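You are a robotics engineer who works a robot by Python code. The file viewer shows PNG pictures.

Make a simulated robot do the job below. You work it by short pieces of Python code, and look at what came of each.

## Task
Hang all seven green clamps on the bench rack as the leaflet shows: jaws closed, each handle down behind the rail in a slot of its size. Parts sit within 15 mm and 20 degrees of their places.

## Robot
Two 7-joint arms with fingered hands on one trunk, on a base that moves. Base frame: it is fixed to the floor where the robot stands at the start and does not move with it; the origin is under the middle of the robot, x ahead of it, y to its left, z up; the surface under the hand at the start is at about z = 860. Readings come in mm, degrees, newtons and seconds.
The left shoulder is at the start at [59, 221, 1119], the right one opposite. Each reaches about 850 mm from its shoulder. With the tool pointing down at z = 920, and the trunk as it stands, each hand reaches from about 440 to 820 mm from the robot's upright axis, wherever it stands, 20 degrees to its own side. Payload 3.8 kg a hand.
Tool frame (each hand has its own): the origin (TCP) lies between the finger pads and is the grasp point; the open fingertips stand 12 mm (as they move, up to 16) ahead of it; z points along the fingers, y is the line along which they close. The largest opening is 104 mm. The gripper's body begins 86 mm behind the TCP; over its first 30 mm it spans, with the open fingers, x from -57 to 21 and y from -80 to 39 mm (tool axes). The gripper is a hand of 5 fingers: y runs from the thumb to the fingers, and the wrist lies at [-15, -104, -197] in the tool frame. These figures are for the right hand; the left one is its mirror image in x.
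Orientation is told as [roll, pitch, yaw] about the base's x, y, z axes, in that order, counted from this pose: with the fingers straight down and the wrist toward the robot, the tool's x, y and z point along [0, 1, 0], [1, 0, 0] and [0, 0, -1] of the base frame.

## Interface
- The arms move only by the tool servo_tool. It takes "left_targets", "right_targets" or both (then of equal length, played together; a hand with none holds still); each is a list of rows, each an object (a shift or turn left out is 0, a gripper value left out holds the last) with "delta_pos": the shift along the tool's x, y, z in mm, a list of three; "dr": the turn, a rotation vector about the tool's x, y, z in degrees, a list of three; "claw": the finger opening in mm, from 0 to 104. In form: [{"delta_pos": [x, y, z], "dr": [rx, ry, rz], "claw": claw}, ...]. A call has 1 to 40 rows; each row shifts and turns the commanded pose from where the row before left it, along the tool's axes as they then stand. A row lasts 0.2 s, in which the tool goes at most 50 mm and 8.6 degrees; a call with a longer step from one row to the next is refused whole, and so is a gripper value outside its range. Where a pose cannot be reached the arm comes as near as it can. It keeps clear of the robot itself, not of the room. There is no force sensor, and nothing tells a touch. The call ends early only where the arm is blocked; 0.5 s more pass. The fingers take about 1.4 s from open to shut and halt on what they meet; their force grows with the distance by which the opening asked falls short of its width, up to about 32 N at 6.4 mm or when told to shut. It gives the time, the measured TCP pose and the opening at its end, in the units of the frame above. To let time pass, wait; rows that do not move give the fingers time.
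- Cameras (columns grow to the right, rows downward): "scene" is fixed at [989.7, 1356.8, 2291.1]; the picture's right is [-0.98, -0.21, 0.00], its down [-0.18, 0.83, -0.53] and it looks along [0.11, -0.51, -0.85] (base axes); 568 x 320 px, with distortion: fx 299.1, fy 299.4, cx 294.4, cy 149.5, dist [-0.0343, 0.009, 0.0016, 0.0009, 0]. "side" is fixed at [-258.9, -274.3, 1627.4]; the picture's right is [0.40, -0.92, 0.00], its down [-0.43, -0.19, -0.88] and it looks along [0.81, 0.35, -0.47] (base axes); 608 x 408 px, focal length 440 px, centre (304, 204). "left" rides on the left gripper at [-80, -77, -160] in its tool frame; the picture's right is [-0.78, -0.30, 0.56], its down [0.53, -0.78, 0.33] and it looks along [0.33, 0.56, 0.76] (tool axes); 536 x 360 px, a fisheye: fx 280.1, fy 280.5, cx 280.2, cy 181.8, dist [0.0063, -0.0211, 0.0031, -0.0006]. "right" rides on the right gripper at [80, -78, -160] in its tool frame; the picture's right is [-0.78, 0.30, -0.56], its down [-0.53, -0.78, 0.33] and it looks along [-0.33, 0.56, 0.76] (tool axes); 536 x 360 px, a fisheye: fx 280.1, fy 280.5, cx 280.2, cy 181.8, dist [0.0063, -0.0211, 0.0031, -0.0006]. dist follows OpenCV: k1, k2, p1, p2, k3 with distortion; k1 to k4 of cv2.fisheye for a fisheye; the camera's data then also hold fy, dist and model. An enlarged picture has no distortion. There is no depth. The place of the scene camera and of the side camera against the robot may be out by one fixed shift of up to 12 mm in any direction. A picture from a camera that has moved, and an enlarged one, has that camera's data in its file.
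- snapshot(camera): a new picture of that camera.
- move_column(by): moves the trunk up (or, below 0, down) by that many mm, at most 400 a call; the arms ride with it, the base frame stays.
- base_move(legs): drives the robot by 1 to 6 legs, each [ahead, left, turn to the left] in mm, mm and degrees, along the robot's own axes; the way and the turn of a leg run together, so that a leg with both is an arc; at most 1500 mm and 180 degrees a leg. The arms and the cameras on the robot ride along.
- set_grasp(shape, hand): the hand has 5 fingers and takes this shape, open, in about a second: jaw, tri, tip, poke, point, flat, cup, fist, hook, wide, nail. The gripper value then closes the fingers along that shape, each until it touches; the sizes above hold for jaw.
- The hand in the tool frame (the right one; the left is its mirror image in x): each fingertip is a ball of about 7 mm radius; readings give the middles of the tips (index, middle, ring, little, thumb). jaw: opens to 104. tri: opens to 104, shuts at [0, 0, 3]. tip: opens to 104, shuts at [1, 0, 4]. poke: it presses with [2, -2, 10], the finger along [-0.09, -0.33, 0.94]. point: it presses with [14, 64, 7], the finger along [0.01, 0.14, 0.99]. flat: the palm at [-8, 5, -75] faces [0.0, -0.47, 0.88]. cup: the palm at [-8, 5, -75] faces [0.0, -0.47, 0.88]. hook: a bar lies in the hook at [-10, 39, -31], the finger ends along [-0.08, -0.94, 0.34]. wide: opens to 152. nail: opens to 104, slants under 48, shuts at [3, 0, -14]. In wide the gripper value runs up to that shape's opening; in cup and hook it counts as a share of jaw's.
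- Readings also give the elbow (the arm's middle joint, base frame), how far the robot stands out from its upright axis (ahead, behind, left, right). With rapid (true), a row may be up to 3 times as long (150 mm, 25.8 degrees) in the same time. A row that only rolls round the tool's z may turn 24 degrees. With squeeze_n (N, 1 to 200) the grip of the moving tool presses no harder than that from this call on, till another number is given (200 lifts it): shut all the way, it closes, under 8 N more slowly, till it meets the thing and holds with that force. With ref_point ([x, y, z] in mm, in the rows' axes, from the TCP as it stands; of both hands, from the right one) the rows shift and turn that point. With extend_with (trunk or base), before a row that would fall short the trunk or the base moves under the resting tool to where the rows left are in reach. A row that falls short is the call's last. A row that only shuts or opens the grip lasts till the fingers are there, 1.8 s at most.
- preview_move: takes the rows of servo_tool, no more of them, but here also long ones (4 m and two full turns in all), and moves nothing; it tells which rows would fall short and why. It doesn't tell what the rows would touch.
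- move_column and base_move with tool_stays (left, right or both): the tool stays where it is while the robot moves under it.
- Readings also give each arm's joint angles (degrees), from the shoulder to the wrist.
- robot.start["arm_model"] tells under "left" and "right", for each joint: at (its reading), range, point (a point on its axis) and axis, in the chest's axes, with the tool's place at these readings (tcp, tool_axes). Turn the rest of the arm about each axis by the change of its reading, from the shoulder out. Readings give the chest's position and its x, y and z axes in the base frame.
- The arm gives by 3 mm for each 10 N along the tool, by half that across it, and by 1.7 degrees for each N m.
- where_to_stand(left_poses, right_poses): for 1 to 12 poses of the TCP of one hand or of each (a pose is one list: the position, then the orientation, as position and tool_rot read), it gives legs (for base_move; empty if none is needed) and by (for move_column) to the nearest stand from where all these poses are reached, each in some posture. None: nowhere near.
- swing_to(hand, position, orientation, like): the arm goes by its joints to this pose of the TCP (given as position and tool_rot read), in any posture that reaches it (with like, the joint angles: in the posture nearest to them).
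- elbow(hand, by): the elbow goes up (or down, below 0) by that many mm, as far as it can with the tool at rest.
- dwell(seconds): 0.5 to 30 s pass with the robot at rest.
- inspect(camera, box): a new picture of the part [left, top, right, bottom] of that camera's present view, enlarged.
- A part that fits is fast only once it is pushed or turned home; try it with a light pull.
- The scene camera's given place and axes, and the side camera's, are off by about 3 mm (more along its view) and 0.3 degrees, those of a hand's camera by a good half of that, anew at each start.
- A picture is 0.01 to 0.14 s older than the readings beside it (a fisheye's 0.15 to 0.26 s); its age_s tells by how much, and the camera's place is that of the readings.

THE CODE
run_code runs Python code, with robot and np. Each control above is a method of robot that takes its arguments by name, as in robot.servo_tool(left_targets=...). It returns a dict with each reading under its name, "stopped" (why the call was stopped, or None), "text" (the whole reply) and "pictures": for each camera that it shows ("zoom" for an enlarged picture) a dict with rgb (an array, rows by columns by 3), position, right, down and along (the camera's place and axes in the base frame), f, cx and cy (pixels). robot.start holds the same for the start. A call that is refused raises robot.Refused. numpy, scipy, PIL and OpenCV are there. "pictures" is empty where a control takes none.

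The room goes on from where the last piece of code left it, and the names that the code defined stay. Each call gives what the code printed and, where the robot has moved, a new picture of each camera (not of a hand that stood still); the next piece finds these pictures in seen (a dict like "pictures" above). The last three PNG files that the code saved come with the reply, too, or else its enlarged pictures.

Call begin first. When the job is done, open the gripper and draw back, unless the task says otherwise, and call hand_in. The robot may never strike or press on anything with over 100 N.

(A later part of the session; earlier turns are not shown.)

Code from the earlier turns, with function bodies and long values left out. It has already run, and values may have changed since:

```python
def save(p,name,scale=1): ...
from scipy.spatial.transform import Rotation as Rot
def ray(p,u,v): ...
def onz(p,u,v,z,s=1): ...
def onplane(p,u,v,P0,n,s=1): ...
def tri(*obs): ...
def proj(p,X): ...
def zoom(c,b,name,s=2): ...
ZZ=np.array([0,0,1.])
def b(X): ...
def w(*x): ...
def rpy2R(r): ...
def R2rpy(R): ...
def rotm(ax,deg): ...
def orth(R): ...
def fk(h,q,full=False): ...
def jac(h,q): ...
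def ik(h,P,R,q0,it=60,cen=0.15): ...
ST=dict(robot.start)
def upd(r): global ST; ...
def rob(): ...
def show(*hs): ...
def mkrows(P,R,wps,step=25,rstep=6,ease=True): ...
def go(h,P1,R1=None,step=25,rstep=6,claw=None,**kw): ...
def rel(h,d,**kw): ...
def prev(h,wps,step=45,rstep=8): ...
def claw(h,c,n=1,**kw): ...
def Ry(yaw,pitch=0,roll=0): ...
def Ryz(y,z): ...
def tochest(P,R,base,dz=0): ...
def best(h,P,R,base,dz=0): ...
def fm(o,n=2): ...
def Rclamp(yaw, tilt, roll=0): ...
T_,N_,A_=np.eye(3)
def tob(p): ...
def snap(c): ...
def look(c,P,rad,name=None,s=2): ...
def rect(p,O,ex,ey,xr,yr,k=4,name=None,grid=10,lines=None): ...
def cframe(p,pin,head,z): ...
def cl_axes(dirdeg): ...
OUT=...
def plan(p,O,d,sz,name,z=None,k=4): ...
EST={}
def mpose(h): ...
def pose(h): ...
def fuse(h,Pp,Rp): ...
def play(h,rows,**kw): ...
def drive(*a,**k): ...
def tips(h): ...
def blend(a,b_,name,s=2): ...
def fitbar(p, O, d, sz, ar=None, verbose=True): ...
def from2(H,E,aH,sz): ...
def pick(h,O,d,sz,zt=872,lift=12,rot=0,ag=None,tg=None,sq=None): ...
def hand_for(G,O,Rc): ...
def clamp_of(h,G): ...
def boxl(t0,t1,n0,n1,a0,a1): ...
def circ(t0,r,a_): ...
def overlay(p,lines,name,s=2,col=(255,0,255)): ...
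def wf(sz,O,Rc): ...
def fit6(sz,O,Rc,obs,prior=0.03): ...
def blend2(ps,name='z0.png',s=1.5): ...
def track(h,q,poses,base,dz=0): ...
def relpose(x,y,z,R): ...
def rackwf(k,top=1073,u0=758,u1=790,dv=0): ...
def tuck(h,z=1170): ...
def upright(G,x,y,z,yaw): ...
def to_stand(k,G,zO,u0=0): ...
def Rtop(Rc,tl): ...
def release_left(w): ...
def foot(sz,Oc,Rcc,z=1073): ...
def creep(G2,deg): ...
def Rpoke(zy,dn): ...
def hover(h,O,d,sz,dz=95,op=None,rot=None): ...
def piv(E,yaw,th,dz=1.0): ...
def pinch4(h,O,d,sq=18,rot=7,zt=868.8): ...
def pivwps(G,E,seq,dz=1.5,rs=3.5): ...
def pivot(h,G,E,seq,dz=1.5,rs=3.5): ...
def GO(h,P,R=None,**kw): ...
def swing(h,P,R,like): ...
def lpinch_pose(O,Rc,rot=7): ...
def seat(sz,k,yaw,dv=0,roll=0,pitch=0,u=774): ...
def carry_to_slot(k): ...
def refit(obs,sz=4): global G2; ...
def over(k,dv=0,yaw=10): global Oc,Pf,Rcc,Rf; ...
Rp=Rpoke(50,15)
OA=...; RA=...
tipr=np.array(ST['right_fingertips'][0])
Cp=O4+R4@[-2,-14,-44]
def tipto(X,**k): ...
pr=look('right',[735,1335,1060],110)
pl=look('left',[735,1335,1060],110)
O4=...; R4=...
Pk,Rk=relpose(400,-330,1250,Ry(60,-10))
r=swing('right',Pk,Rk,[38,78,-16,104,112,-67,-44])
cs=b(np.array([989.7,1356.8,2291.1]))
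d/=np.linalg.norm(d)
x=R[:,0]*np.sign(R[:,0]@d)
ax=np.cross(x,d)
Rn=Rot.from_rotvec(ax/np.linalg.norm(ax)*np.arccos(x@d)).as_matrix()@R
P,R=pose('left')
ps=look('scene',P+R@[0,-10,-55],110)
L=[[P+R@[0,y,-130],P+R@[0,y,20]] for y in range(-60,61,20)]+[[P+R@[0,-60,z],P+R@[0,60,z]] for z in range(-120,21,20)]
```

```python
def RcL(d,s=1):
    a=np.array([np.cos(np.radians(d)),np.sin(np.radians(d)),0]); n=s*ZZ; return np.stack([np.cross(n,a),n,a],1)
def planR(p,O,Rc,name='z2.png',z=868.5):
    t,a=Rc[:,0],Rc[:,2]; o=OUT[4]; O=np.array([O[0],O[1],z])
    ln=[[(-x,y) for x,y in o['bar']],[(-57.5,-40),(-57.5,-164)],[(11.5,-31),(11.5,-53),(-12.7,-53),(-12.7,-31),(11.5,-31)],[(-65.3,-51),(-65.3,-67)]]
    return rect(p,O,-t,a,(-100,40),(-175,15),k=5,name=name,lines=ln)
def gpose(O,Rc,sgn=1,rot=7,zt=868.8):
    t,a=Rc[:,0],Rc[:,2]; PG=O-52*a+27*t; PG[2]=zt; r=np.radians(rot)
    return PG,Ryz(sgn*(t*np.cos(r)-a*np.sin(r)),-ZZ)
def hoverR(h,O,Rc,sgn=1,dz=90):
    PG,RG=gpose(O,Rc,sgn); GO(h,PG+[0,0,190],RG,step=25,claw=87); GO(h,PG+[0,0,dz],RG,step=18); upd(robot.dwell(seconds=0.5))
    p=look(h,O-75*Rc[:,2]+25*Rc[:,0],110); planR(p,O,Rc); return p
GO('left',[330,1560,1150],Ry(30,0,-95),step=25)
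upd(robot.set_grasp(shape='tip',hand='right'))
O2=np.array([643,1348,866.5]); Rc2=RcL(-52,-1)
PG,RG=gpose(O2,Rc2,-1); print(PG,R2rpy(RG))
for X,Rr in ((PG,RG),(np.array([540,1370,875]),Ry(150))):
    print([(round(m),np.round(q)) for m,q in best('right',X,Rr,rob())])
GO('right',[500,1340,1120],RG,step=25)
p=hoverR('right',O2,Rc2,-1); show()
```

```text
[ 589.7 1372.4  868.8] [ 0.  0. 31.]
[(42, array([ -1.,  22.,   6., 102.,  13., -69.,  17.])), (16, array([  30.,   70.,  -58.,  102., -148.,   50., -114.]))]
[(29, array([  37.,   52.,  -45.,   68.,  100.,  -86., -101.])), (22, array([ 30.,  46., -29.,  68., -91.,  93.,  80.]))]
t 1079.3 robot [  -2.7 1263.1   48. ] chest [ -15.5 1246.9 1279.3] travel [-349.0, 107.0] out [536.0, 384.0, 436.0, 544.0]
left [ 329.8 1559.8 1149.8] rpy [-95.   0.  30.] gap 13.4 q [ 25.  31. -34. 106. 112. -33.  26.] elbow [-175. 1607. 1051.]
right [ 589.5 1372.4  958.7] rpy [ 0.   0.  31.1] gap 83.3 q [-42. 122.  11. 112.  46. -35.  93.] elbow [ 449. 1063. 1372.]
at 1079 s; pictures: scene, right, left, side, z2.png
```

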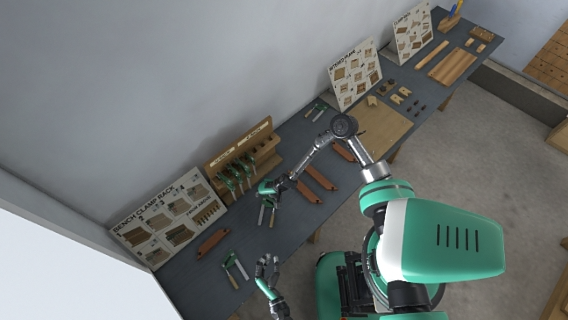

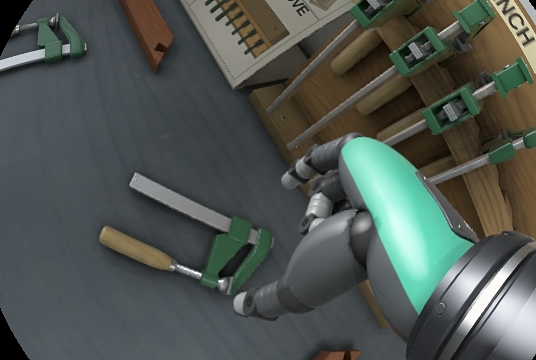

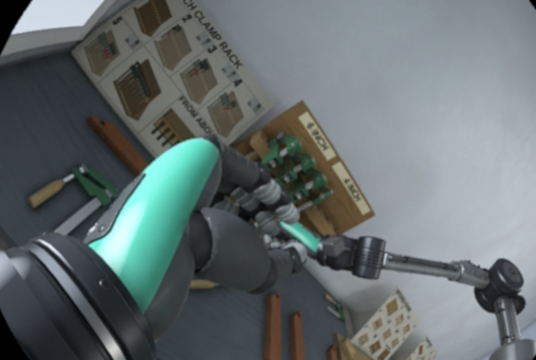

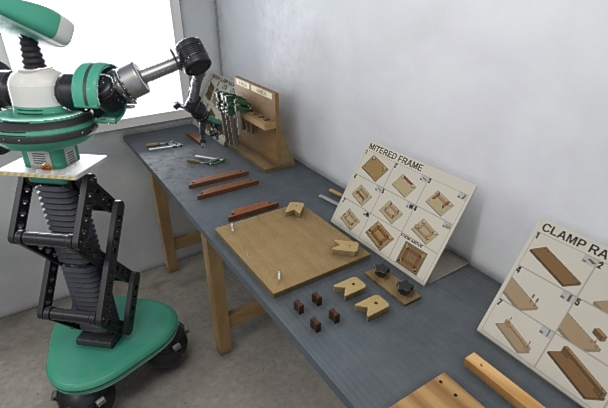

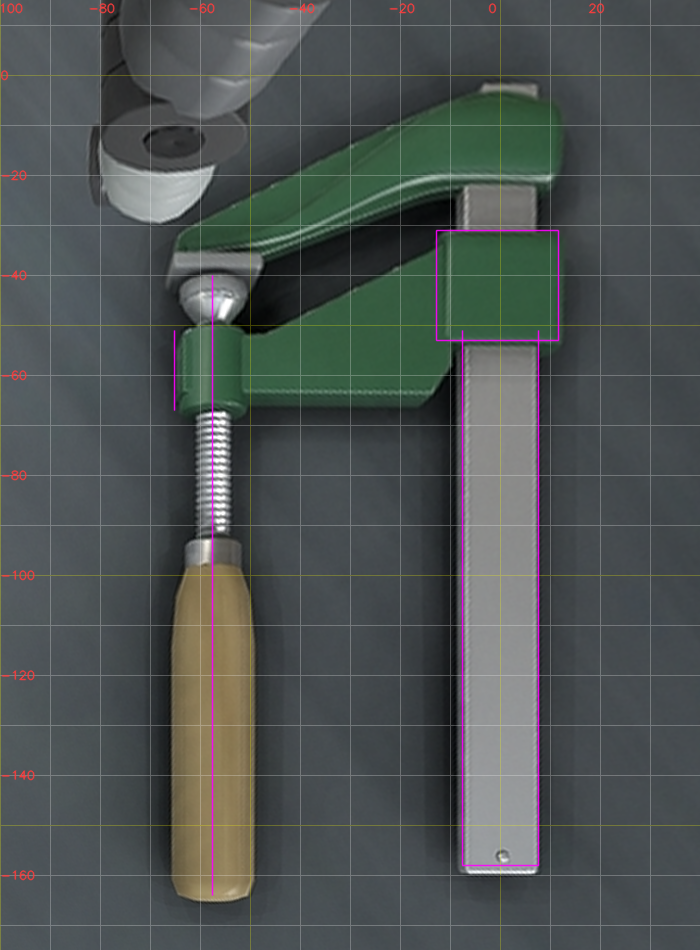

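```python
O2=O2-1.0*Rc2[:,2]
r=upd(robot.elbow(hand='right',by=-250)); EST.clear(); show()
PG,RG=gpose(O2,Rc2,-1)
P,R=pose('right')
wps=[(PG,RG),(PG+[0,0,7],RG),(np.array([560,1372,876]),Ry(90)),(np.array([540,1372,876]),Ry(152))]
rows=mkrows(P,R,wps,25,6,ease=False); print(len(rows)); print(robot.preview_move(right_targets=rows)['text'][:700])
```

```text
t 1080.6 robot [  -2.7 1263.1   48. ] chest [ -14.  1248.3 1274.4] travel [-349.0, 107.0] out [536.0, 384.0, 438.0, 571.0]
left [ 330.2 1560.3 1151.2] rpy [-94.9  -0.1  29.9] gap 13.4 q [ 26.  32. -34. 107. 112. -33.  27.] elbow [-172. 1611. 1049.]
right [ 589.1 1372.4  959.1] rpy [-0.1 -0.1 31.3] gap 83.3 q [-58. 106.  36. 113.  47. -47.  76.] elbow [ 447. 1017. 1300.]
26
right hand would fall short: row 23, 24, 25, 26 (row 23: joint 1, 2 at its end (1 is at the shoulder); short by 2.0 mm and 3.0 degrees; another posture of the arm reaches the last pose; with extend_with the robot looks for a place from which the rows are in reach)
right fingertips at the last pose, as now bent (base frame): [[1177.0, 898.0, 872.0], [1212.0, 855.0, 922.0], [1227.0, 861.0, 930.0], [1238.0, 865.0, 937.0], [1227.0, 809.0, 872.0]]
at 1081 s; pictures: scene, side
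```

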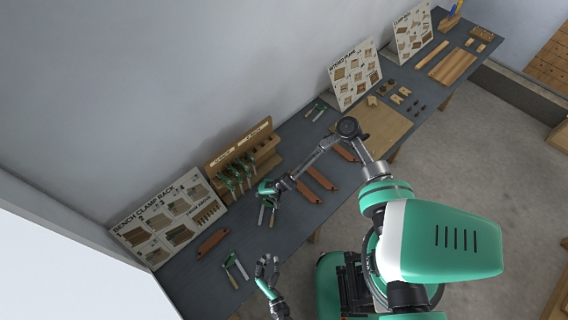

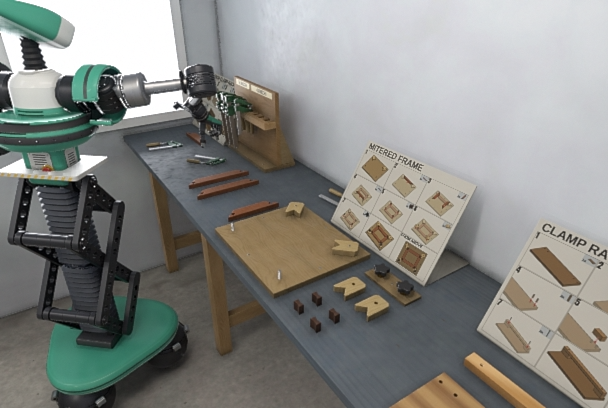

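```python
GO('right',[520,1310,1100],RG,step=25)
print([(round(m),np.round(q)) for m,q in best('right',np.array([520,1300,1100]),RG,rob())])
r=swing('right',[520,1300,1100],RG,[10,35,0,115,20,-80,15]); print(r['stopped']); show()
P,R=pose('right'); rows=mkrows(P,R,[(PG+[0,0,90],RG)]+wps,30,6,ease=False); print(len(rows)); print(robot.preview_move(right_targets=rows)['text'][:400])
```

```text
[(7, array([  15.,  124.,  -26.,  137., -109.,   43., -110.])), (7, array([-19.,  63.,  30., 137.,  52., -90.,  44.]))]
None
t 1084.2 robot [  -2.7 1263.1   48. ] chest [ -14.8 1248.1 1273.2] travel [-345.0, 111.0] out [509.0, 384.0, 438.0, 567.0]
left [ 329.9 1560.2 1151.1] rpy [-94.9  -0.1  29.9] gap 13.4 q [ 26.  32. -35. 107. 112. -33.  28.] elbow [-174. 1610. 1047.]
right [ 519.8 1299.8 1099.5] rpy [ 0.1 -0.1 31. ] gap 83.3 q [-14.  63.  31. 138.  53. -92.  44.] elbow [ 373.  946. 1154.]
31
every row is in reach
right fingertips at the last pose, as now bent (base frame): [[1177.0, 898.0, 872.0], [1211.0, 855.0, 923.0], [1227.0, 860.0, 931.0], [1238.0, 865.0, 938.0], [1227.0, 809.0, 873.0]]
at 1084 s; pictures: scene, right, side
```

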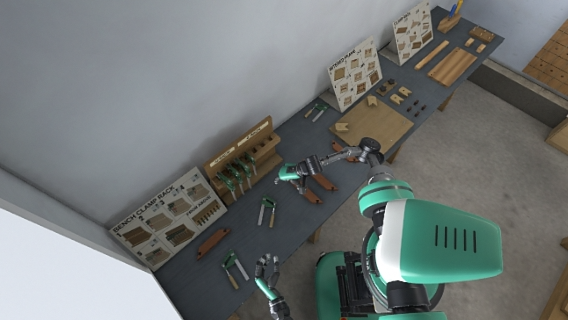

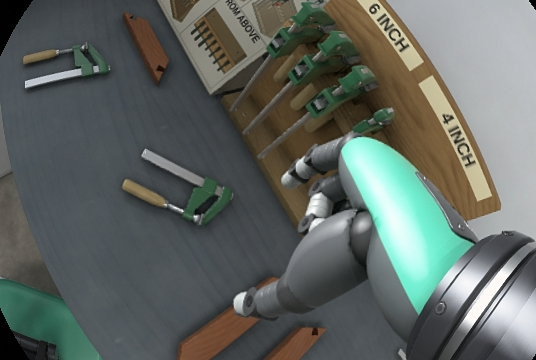

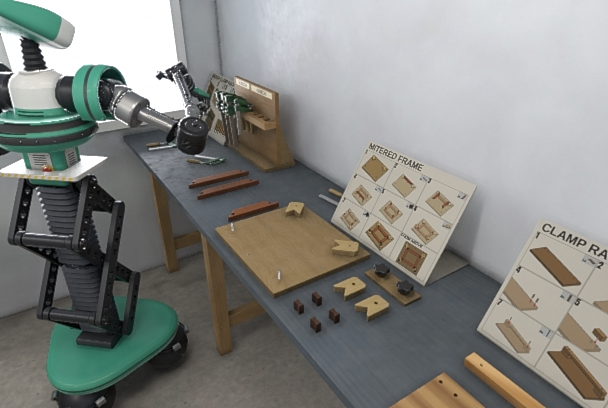

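```python
GO('right',PG+[0,0,90],RG,step=25,claw=90); GO('right',PG+[0,0,22],RG,step=12); upd(robot.dwell(seconds=0.5)); print(tips('right'),pose('right')[0]-PG)
pr=look('right',PG,70); overlay(pr,wf(4,O2,Rc2),'z0.png')
GO('right',PG+[0,0,1],RG,step=3); upd(robot.dwell(seconds=0.5)); print(tips('right'),mpose('right')[0]-PG)
pr=look('right',PG,70); overlay(pr,wf(4,O2,Rc2),'z1.png'); show()
```

```text
gap 86.2 idx [0.4, 52.1, 3.7] mid [-9.0, -4.0, -46.5] th [0.5, -53.0, 3.2] [ 0.1 -0.1 22. ]
gap 86.2 idx [0.4, 52.1, 3.7] mid [-9.0, -4.0, -46.5] th [0.5, -53.0, 3.2] [-0.8 -0.3  2. ]
t 1091.7 robot [  -2.7 1263.    48. ] chest [ -14.7 1248.2 1273.1] travel [-345.0, 111.0] out [537.0, 384.0, 438.0, 530.0]
left [ 330.  1560.3 1150.9] rpy [-94.9  -0.1  29.9] gap 13.4 q [ 26.  32. -35. 107. 112. -33.  28.] elbow [-174. 1610. 1047.]
right [ 588.8 1373.   870.1] rpy [-0.1 -0.  31. ] gap 86.2 q [  6.  54. -18. 105.  26. -61.  47.] elbow [ 380. 1005. 1096.]
at 1092 s; pictures: scene, right, side, z0.png, z1.png
```

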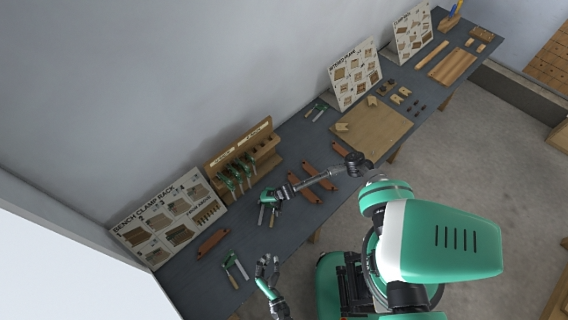

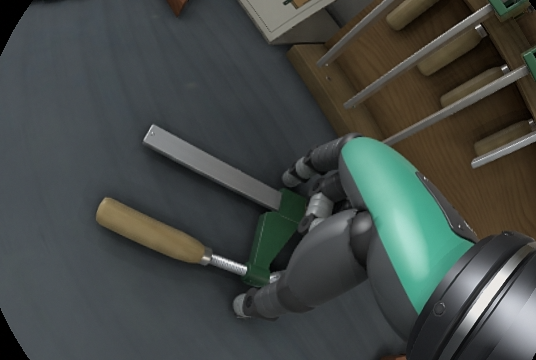

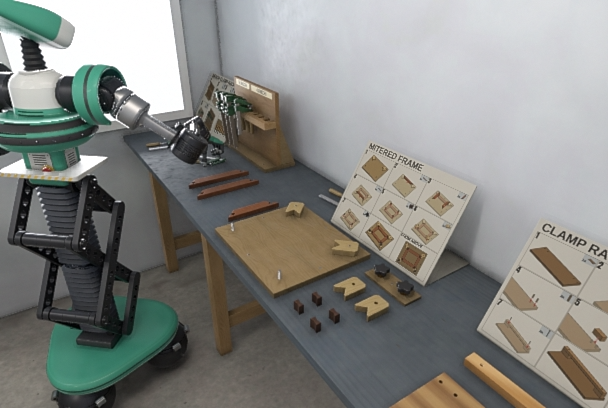

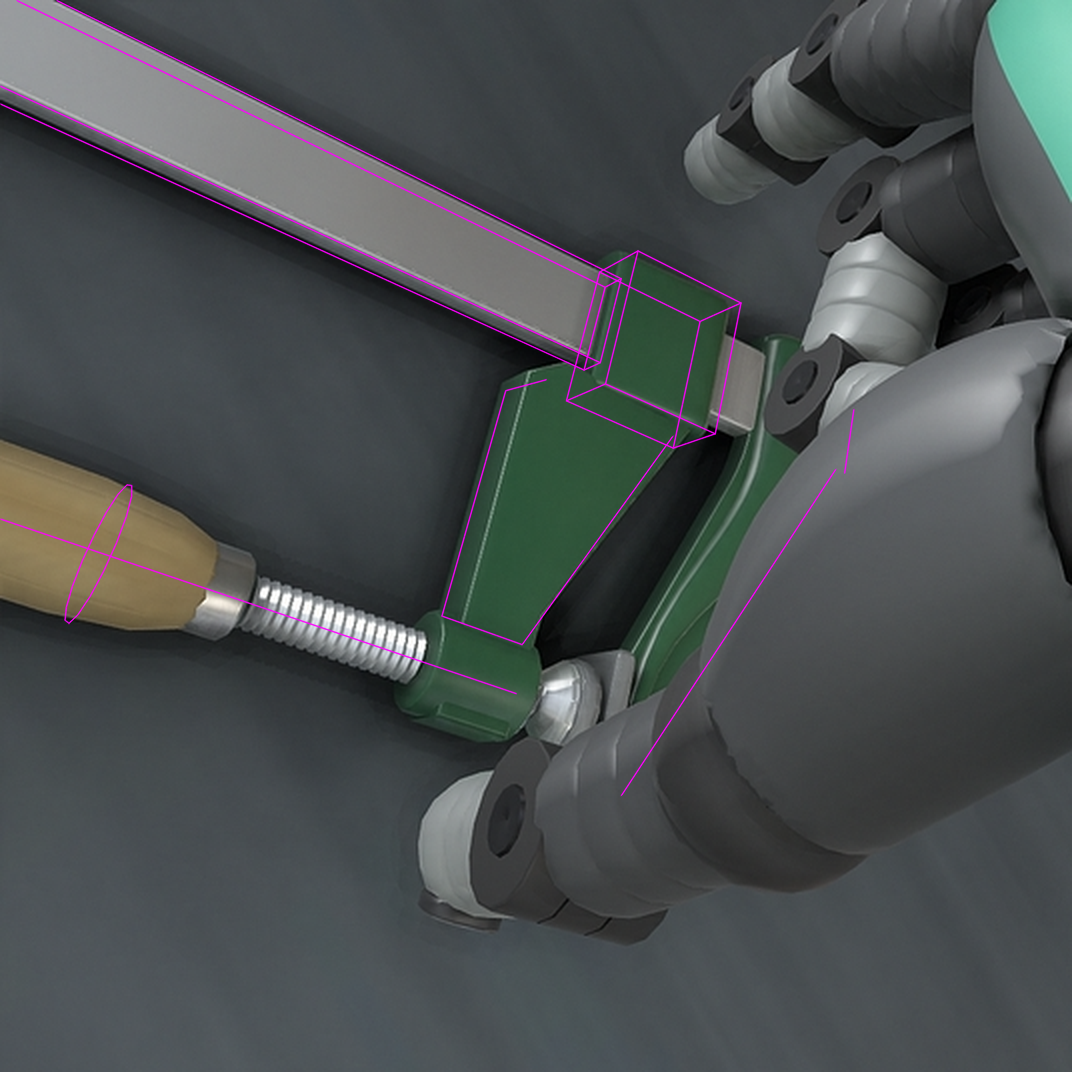

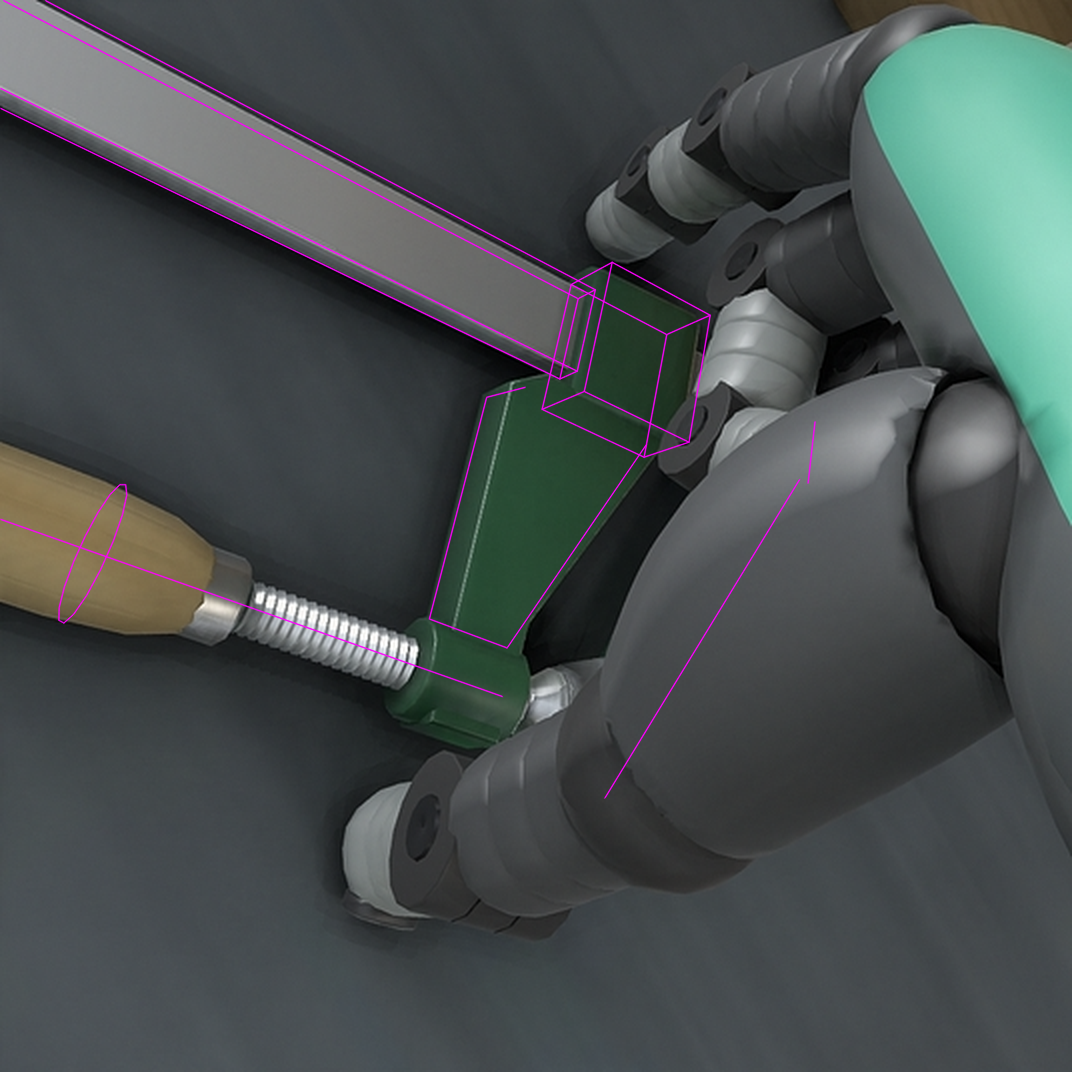

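```python
GO('right',PG+[0,0,0.3],RG,step=3)
claw('right',78,n=1,squeeze_n=18); claw('right',50,n=4); print(tips('right'))
P,R=pose('right'); G=(R.T@(O2-P),R.T@Rc2)
GO('right',P+[0,0,8],R,step=2.5); upd(robot.dwell(seconds=0.5)); print(tips('right'))
Oc,Rcc=clamp_of('right',G); pr=look('right',Oc+Rcc@[25,0,-85],100); overlay(pr,wf(4,Oc,Rcc),'z1.png')
```

```text
gap 75.1 idx [0.1, 42.6, 5.3] mid [-9.3, -3.7, -58.2] th [0.2, -43.9, 2.8]
gap 74.8 idx [0.1, 42.6, 5.3] mid [-9.3, -3.7, -58.2] th [1.4, -43.6, 3.5]
at 1096 s; pictures: scene, right, side, z1.png
```

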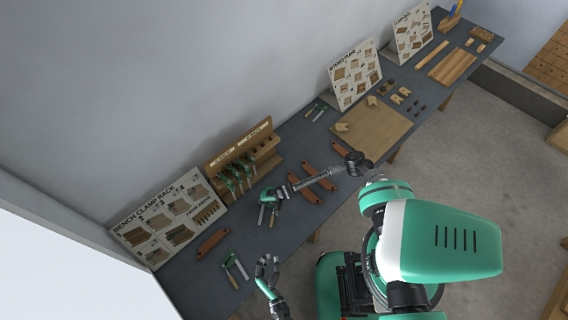

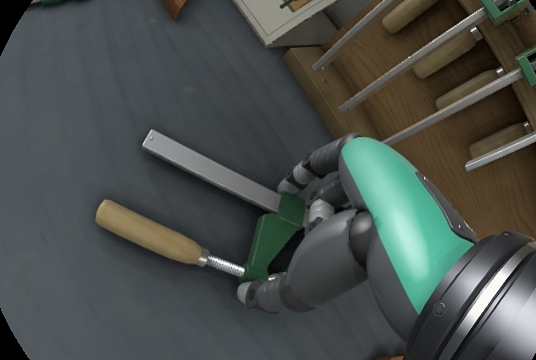

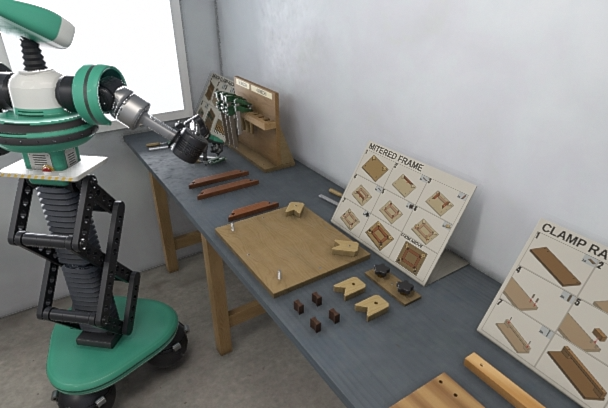

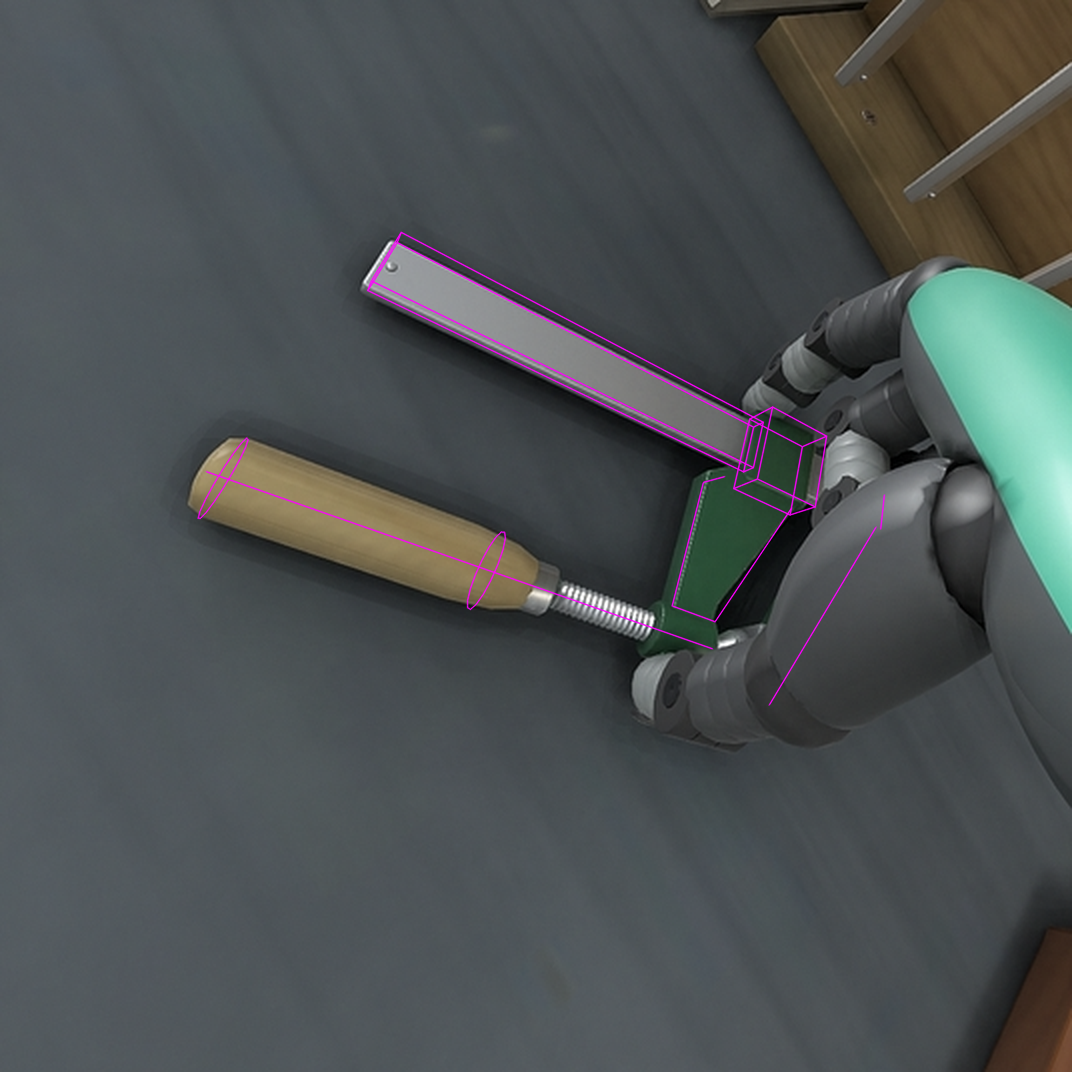

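```python
P,R=pose('right')
wps=[(np.array([545,1375,877]),Ry(70)),(np.array([510,1378,877]),Ry(115)),(np.array([505,1378,877]),Ry(152))]
rows=mkrows(P,R,wps,12,3.5,ease=False); print(len(rows)); tx=robot.preview_move(right_targets=rows)['text']; print(tx[:200])
if 'every row' in tx:
    play('right',rows); upd(robot.dwell(seconds=0.5)); print(tips('right')); show()
    Oc,Rcc=clamp_of('right',G); pr=look('right',Oc+Rcc@[25,0,-85],100); overlay(pr,wf(4,Oc,Rcc),'z1.png')
```

```text
36
every row is in reach
right fingertips at the last pose, as now bent (base frame): [[1155.0, 916.0, 875.0], [1185.0, 881.0, 938.0], [1200.0, 887.0, 945.0], [1211.0, 892.0, 950.0], [1196.0, 841.0, 877.
gap 75.4 idx [-1.2, 41.7, 3.9] mid [-9.3, -3.7, -58.2] th [2.0, -43.4, 4.0]
t 1104.2 robot [  -2.7 1263.1   48. ] chest [ -14.1 1248.4 1275.2] travel [-345.0, 111.0] out [509.0, 384.0, 438.0, 510.0]
left [ 330.2 1560.5 1150.8] rpy [-94.9  -0.1  29.9] gap 13.4 q [ 25.  32. -34. 107. 112. -33.  27.] elbow [-171. 1612. 1049.]
right [ 503.4 1378.3  880.9] rpy [  0.   -0.1 152. ] gap 75.4 q [ 32.  51. -35.  79.  94. -88. -94.] elbow [ 419. 1076. 1115.]
at 1104 s; pictures: scene, right, side, z1.png
```

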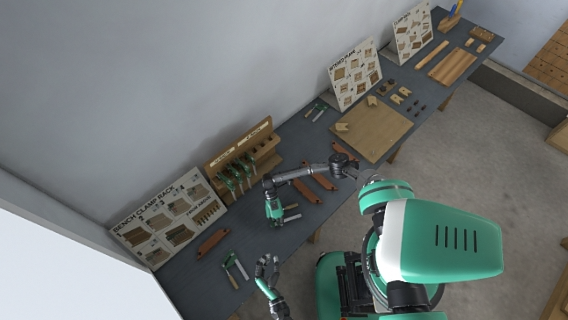

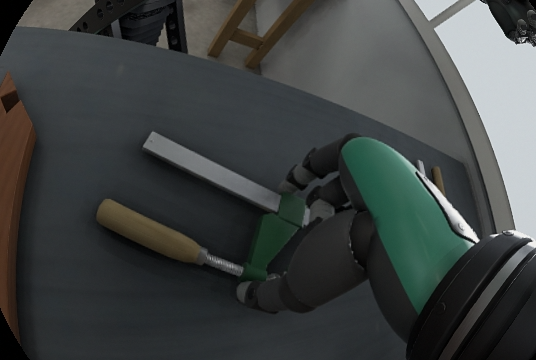

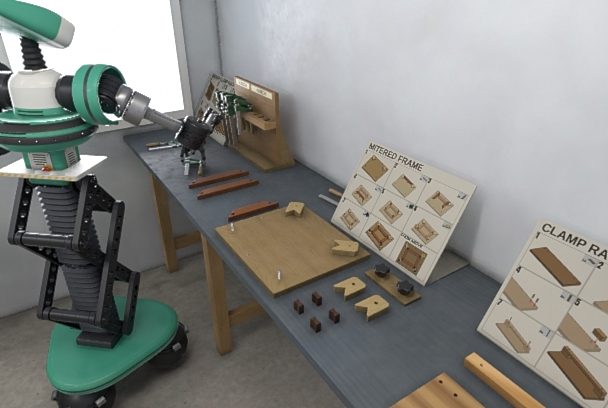

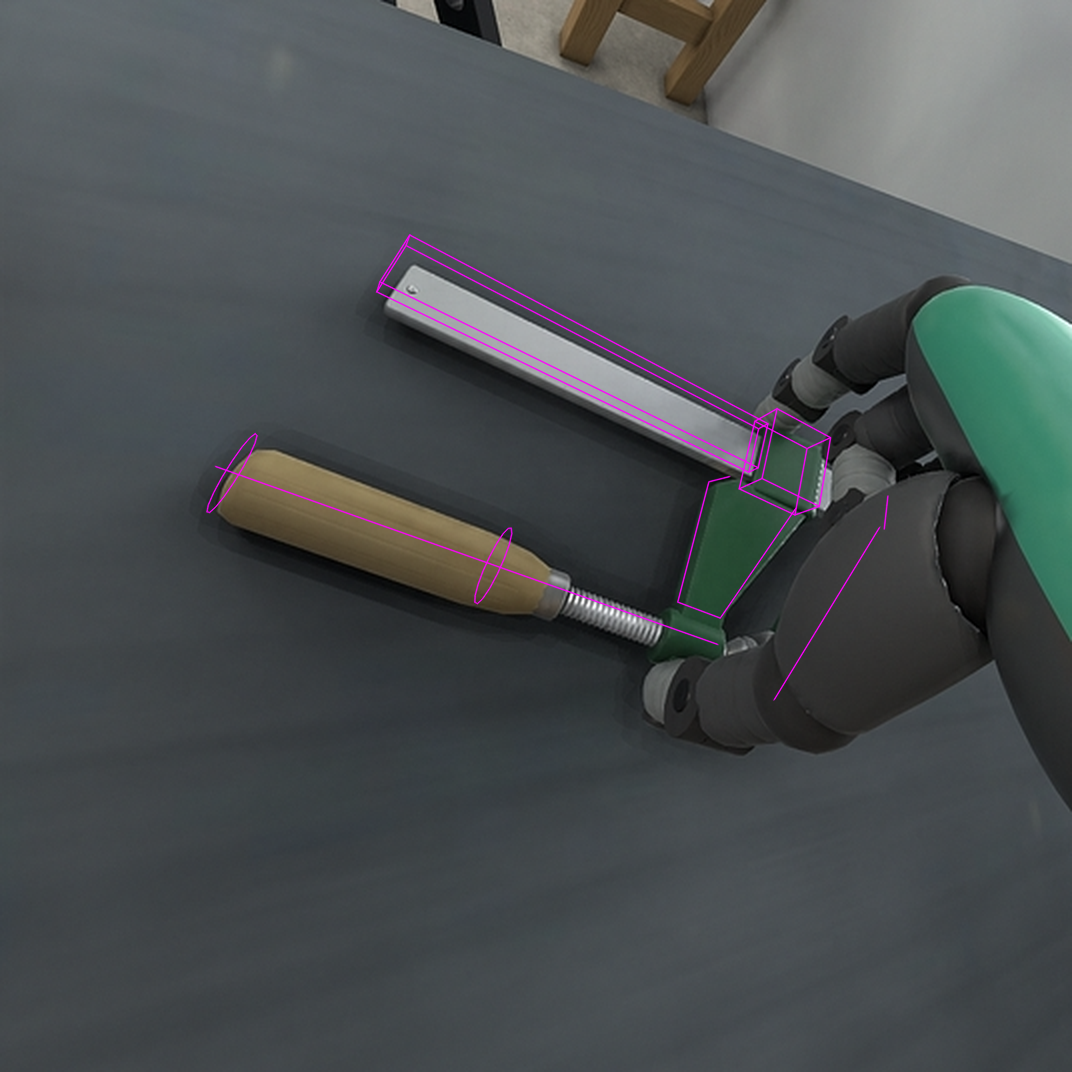

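```python
P,R=pose('right'); GO('right',[P[0],P[1],869.6],R,step=2.5); upd(robot.dwell(seconds=0.5))
Oc,Rcc=clamp_of('right',G); claw('right',82,n=2); claw('right',92,n=3)
GO('right',[P[0],P[1],890],R,step=5); GO('right',[P[0]-10,P[1],960],R,step=15); upd(robot.dwell(seconds=0.5))
d2=np.degrees(np.arctan2(Rcc[1,2],Rcc[0,2])); O2=np.array([Oc[0],Oc[1],866.5]); Rc2=RcL(d2,-1); print(O2,d2)
p=look('right',O2-75*Rc2[:,2]+25*Rc2[:,0],110); planR(p,O2,Rc2)
PG,RG=gpose(O2,Rc2,1); E2=O2+Rc2@[57.5,0,-161]; print(PG,R2rpy(RG),E2)
```

```text
[ 497.8 1436.8  866.5] 69.14372224934989
[ 504.5 1378.6  868.8] [  0.    0.  -27.9] [ 494.2 1265.9  866.5]
at 1113 s; pictures: scene, right, side, z2.png
```

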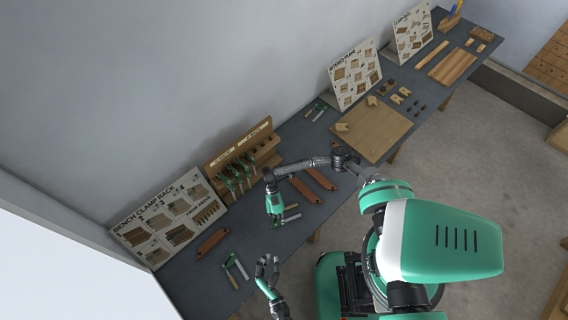

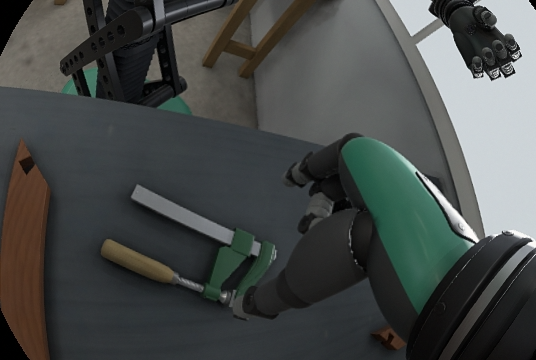

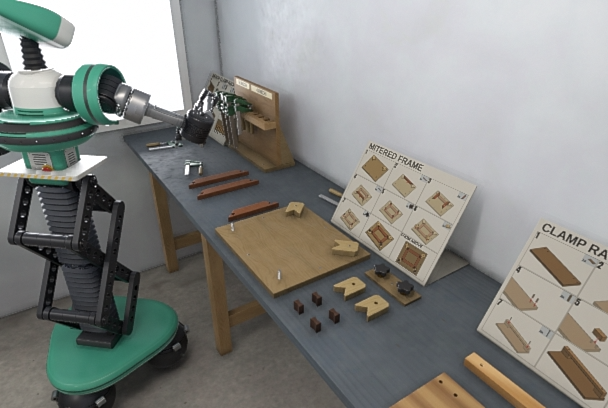

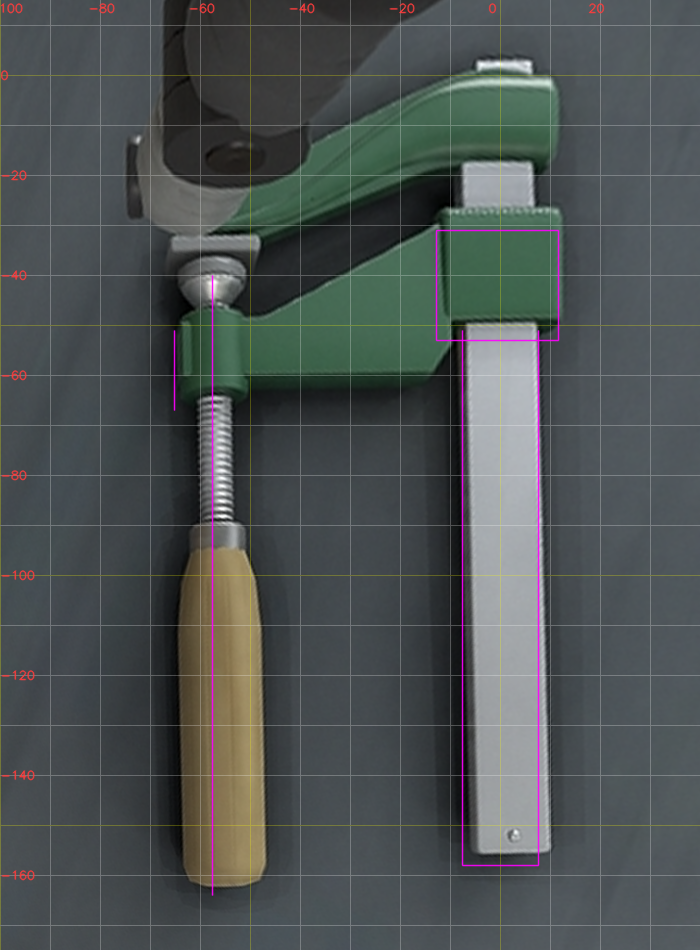

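```python
O2=O2+3.0*Rc2[:,2]+0.3*Rc2[:,0]; d2=d2+0.9; Rc2=RcL(d2,-1); PG,RG=gpose(O2,Rc2,1); E2=O2+Rc2@[57.5,0,-161]
def pivM(E,yaw,th,dz=1.0):
    Rr=Rclamp(yaw,-(90-th)); return np.array([E[0],E[1],859.5+dz])-Rr@[57.5,7.5,-161],Rr
def RtopM(Rc,tl): return Rc@Ryz(-N_,-A_*np.cos(np.radians(tl))+T_*np.sin(np.radians(tl)))
Gt=(RG.T@(O2-PG),RG.T@Rc2); base=np.array([-70,1290,-10.])
print('pinch',[(round(m),np.round(q)) for m,q in best('right',PG,RG,base)])
Oh,Rh=pivM(E2,15,55); print('piv',[(round(m),np.round(q)) for m,q in best('right',*hand_for(Gt,Oh,Rh),base)])
print('top',[(round(m),np.round(q)) for m,q in best('left',Oh+Rh@[26.5,0,-48.5],RtopM(Rh,10),base)])
GO('right',[450,1340,1060],Ry(110),step=25); GO('right',*relpose(470,-150,1090,Ry(10,-10)),step=25); show()
GO('left',*relpose(420,300,1200,Ry(-50,-10,-20)),step=25); show()
r=drive(-70,1290,-10); print(r.get('stopped')); show()
```

```text
pinch []
piv [(46, array([ 58.,  23., -82.,  73., 105., -27.,  24.])), (25, array([ 29.,   2., -28.,  73.,  60., -59.,  18.])), (18, array([  48.,   20.,  -65.,   73.,  -91.,   36., -154.])), (11, array([  91.,   12., -136.,   73., -133.,  -18.,  -57.]))]
top [(47, array([ 52.,  60., -82.,  97., -13.,  16.,  68.])), (47, array([ 13.,  41., -26.,  97., 100., -37., -70.])), (33, array([   6.,   10.,    3.,   97., -108.,   66.,  108.]))]
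t 1118.8 robot [  -2.7 1263.1   48. ] chest [ -14.7 1246.7 1279.9] travel [-350.0, 107.0] out [529.0, 384.0, 436.0, 508.0]
left [ 330.  1560.4 1150.9] rpy [-94.9  -0.1  29.9] gap 13.4 q [ 25.  31. -34. 106. 112. -33.  26.] elbow [-173. 1608. 1049.]
right [ 423.2 1511.6 1089.2] rpy [-0.  -9.9 58.1] gap 94.2 q [-40. 131.  35. 130.  50. -44.  88.] elbow [ 436. 1103. 1414.]
t 1122.6 robot [  -2.7 1263.    48. ] chest [ -16.7 1247.3 1279.6] travel [-350.0, 107.0] out [529.0, 384.0, 561.0, 508.0]
left [  54.9 1775.6 1199.8] rpy [-20.   -9.9  -1.9] gap 13.4 q [ 37.  69.  -9.  99. 116. -87. -22.] elbow [-299. 1669. 1208.]
right [ 423.2 1511.6 1089.2] rpy [-0.  -9.9 58.1] gap 94.2 q [-40. 131.  35. 130.  50. -44.  88.] elbow [ 436. 1102. 1414.]
None
t 1126.4 robot [ -69.5 1291.3   -9. ] chest [ -89.  1293.6 1279. ] travel [-351.0, 105.0] out [529.0, 373.0, 561.0, 508.0]
left [ 393.2 1517.5 1199.1] rpy [-20.2  -9.9 -59.3] gap 13.4 q [ 37.  69.  -9.  99. 116. -87. -22.] elbow [ 115. 1756. 1207.]
right [ 368.7 1065.8 1090.1] rpy [ 0.  -9.8  0.5] gap 94.2 q [-40. 131.  35. 130.  50. -44.  88.] elbow [  30.  834. 1413.]
at 1126 s; pictures: scene, right, left, side
```

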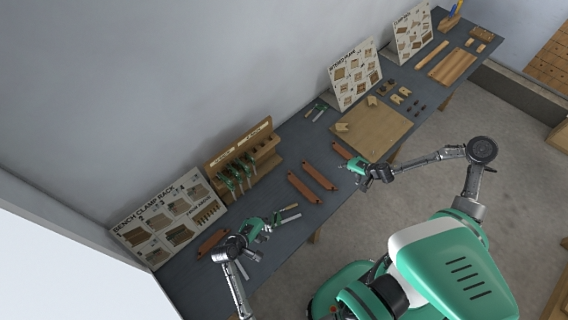

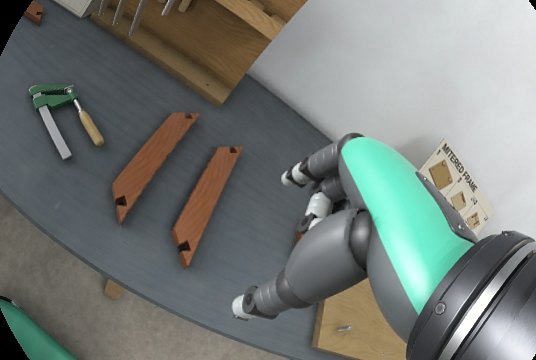

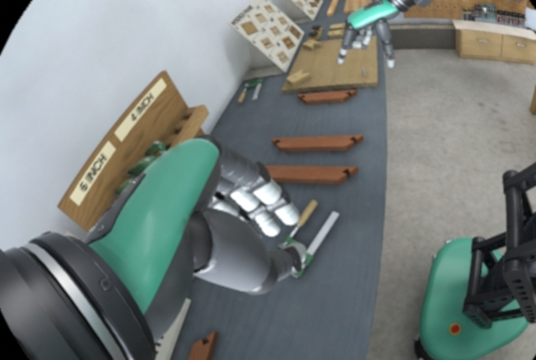

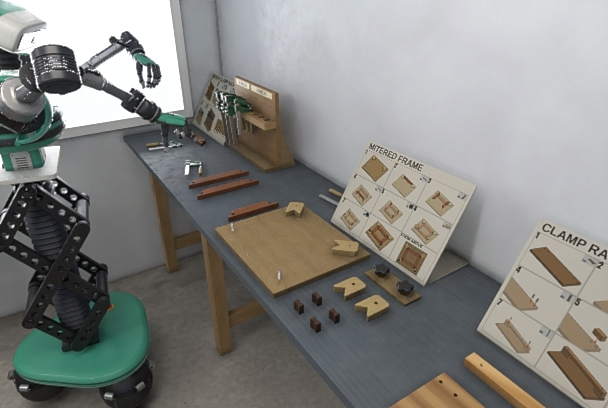

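```python
def mg(h,P,R,base):
    o=best(h,P,R,base); return (round(o[0][0]),np.round(o[0][1]).astype(int).tolist()) if o else None
for base in ([-70,1340,-10],[-70,1400,-10],[-100,1400,-10],[-70,1400,-20],[-70,1340,0],[-70,1450,-10]):
    base=np.array(base,float)
    print(base,'pinch',mg('right',PG,RG,base),'hover',mg('right',PG+[0,0,90],RG,base))
    Oh,Rh=pivM(E2,15,55)
    print('   piv',mg('right',*hand_for(Gt,Oh,Rh),base),'top',mg('left',Oh+Rh@[26.5,0,-48.5],RtopM(Rh,10),base))
```

```text
[ -70. 1340.  -10.] pinch None hover (7, [82, -16, -108, 48, -122, 72, -88])
   piv (50, [51, 27, -69, 74, 101, -36, 19]) top (47, [63, 54, -95, 97, 10, 10, 49])
[ -70. 1400.  -10.] pinch (14, [74, -9, -113, 48, -128, 63, -85]) hover (19, [85, -4, -109, 61, -123, 71, -86])
   piv (55, [47, 32, -62, 73, 105, -42, 11]) top (50, [64, 45, -95, 94, 27, 5, 34])
[-100. 1400.  -10.] pinch (5, [70, -18, -110, 29, -126, 58, -96]) hover (14, [83, -9, -108, 48, -121, 68, -93])
   piv (48, [49, 25, -58, 63, 105, -46, 7]) top (58, [52, 41, -77, 86, -50, 12, 102])
[ -70. 1400.  -20.] pinch None hover (4, [81, -19, -107, 46, -123, 67, -95])
   piv (24, [37, 1, -27, 59, 71, -66, 4]) top (41, [49, 58, -79, 103, 29, 1, 27])
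[ -70. 1340.    0.] pinch (17, [75, -6, -113, 51, -127, 68, -78]) hover (23, [85, 0, -109, 63, -122, 75, -79])
   piv (58, [51, 43, -73, 86, 104, -27, 24]) top (57, [47, 37, -70, 87, -58, 22, 103])
[ -70. 1450.  -10.] pinch (23, [76, 0, -113, 58, -129, 62, -84]) hover (28, [86, 5, -109, 69, -124, 69, -86])
   piv (35, [28, 12, -13, 71, 70, -72, 4]) top (55, [62, 37, -92, 89, 36, 0, 24])
at 1126 s; pictures: none, as the robot has not moved
```

```python
for base in ([0,1340,0],[0,1360,-5],[0,1320,5],[0,1300,10],[-30,1340,5]):
    base=np.array(base,float)
    print(base,'pinch',mg('right',PG,RG,base))
    for Eu,yw in ((500,15),(560,15),(560,25)):
        Oh,Rh=pivM([Eu,1270],yw,55)
        print('   ',Eu,yw,'piv',mg('right',*hand_for(Gt,Oh,Rh),base),'top',[(round(m),np.round(q).astype(int).tolist()) for m,q in best('left',Oh+Rh@[26.5,0,-48.5],RtopM(Rh,10),base)][:2])
```

```text
[   0. 1340.    0.] pinch (24, [79, 1, -116, 73, -130, 75, -64])
    500 15 piv (41, [54, 54, -84, 103, 93, -17, 40]) top [(41, [65, 47, -99, 103, 16, 6, 41]), (41, [47, 47, -78, 103, -63, 11, 111])]
    560 15 piv (56, [52, 45, -76, 88, 104, -25, 26]) top [(55, [46, 39, -70, 89, -58, 21, 104]), (53, [29, 30, -45, 89, 96, -35, -66])]
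    560 25 piv (36, [22, 13, -13, 81, 69, -72, 8]) top [(47, [55, 42, -86, 97, 37, -4, 17]), (47, [62, 42, -94, 97, -38, -4, 97])]
[   0. 1360.   -5.] pinch (22, [78, -1, -116, 72, -130, 73, -67])
    500 15 piv (46, [44, 47, -70, 98, 94, -27, 31]) top [(37, [58, 51, -93, 107, 24, 2, 31]), (37, [54, 51, -87, 107, -54, 3, 107])]
    560 15 piv (61, [46, 38, -65, 83, 100, -34, 21]) top [(51, [48, 44, -75, 93, -55, 14, 104]), (51, [28, 35, -46, 93, 94, -30, -61])]
    560 25 piv (34, [27, 11, -17, 75, 71, -72, 5]) top [(43, [60, 45, -93, 101, -29, -8, 89]), (43, [25, 36, -48, 101, 60, -21, -27])]
[   0. 1320.    5.] pinch (27, [79, 4, -116, 75, -129, 77, -61])
    500 15 piv (37, [30, 53, -57, 107, -105, 26, -132]) top [(45, [66, 43, -100, 99, 0, 10, 57]), (45, [43, 42, -72, 99, -65, 19, 108])]
    560 15 piv (51, [58, 51, -86, 93, 105, -17, 32]) top [(56, [45, 33, -67, 84, -60, 27, 102]), (49, [67, 36, -98, 84, -7, 18, 66])]
    560 25 piv (37, [17, 14, -9, 86, 66, -71, 11]) top [(50, [64, 38, -96, 94, 32, 2, 27]), (50, [60, 38, -91, 94, -47, 2, 104])]
[   0. 1300.   10.] pinch (29, [79, 6, -115, 76, -128, 79, -58])
    500 15 piv (34, [52, 62, -85, 110, -122, 13, -102]) top [(49, [65, 40, -98, 95, -13, 15, 69]), (49, [41, 37, -68, 95, -65, 27, 106])]
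    560 15 piv (47, [68, 55, -100, 97, 102, -8, 42]) top [(51, [66, 31, -96, 79, -13, 23, 71]), (51, [45, 28, -65, 79, -61, 34, 99])]
    560 25 piv (53, [30, 46, -45, 91, 95, -40, 20]) top [(55, [56, 34, -85, 89, -56, 10, 108]), (50, [34, 27, -55, 89, 88, -28, -56])]
[ -30. 1340.    5.] pinch (29, [78, 6, -115, 71, -129, 74, -66])
    500 15 piv (44, [51, 57, -79, 100, 98, -18, 36]) top [(52, [47, 36, -73, 92, -63, 21, 107]), (51, [30, 28, -50, 92, 94, -35, -65])]
    560 15 piv (59, [47, 47, -68, 85, 104, -27, 24]) top [(49, [49, 26, -68, 75, -58, 29, 99]), (48, [69, 28, -99, 75, -4, 21, 66])]
    560 25 piv (37, [23, 14, -8, 77, 68, -72, 7]) top [(54, [60, 31, -89, 85, -47, 5, 104]), (48, [68, 31, -99, 85, 32, 4, 31])]
at 1126 s; pictures: none, as the robot has not moved
```

```python
GO('left',*relpose(380,330,1230,Ry(-60,-10)),step=25)
r=drive(-10,1335,2); show()
print([(round(m),np.round(q).astype(int).tolist()) for m,q in best('right',PG,RG,rob())])
Pq=np.array([470,1230,1080.]); print([(round(m),np.round(q).astype(int).tolist()) for m,q in best('right',Pq,Ry(-10),rob())])
r=swing('right',Pq,Ry(-10),[40,30,-50,110,50,-70,70]); print(r['stopped']); show()
```

```text
t 1131.1 robot [  -9.5 1334.3    1.5] chest [ -30.  1332.6 1280.1] travel [-351.0, 105.0] out [529.0, 373.0, 570.0, 508.0]
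left [ 358.4 1675.4 1230.8] rpy [  0.1  -9.9 -58. ] gap 13.4 q [ 13.  72.  23. 110. 114. -90. -33.] elbow [  39. 1840. 1210.]
right [ 464.3 1196.6 1089.8] rpy [  0.  -10.   11.5] gap 94.2 q [-40. 131.  35. 130.  50. -44.  88.] elbow [ 173.  909. 1415.]
[(24, [78, 1, -115, 71, -129, 75, -65]), (16, [29, -7, -46, 71, -18, -88, 73]), (2, [19, -21, -26, 71, 140, 80, -121])]
[(26, [92, 47, -94, 118, -126, 84, -94]), (22, [72, 45, -74, 118, 46, -93, 78]), (5, [22, -11, -14, 118, 159, 108, -166]), (4, [24, -3, -18, 118, -13, -111, 22])]
None
t 1135.0 robot [  -9.5 1334.3    1.5] chest [ -29.6 1332.7 1280.6] travel [-351.0, 105.0] out [537.0, 373.0, 570.0, 472.0]
left [ 358.9 1675.5 1230.5] rpy [  0.1  -9.9 -58. ] gap 13.4 q [ 12.  73.  24. 110. 114. -90. -33.] elbow [  38. 1838. 1209.]
right [ 470.  1230.1 1080.2] rpy [ 0.2  0.1 -9.9] gap 94.2 q [ 69.  44. -67. 119.  43. -96.  75.] elbow [ 237.  938. 1204.]
at 1135 s; pictures: scene, right, left, side
```

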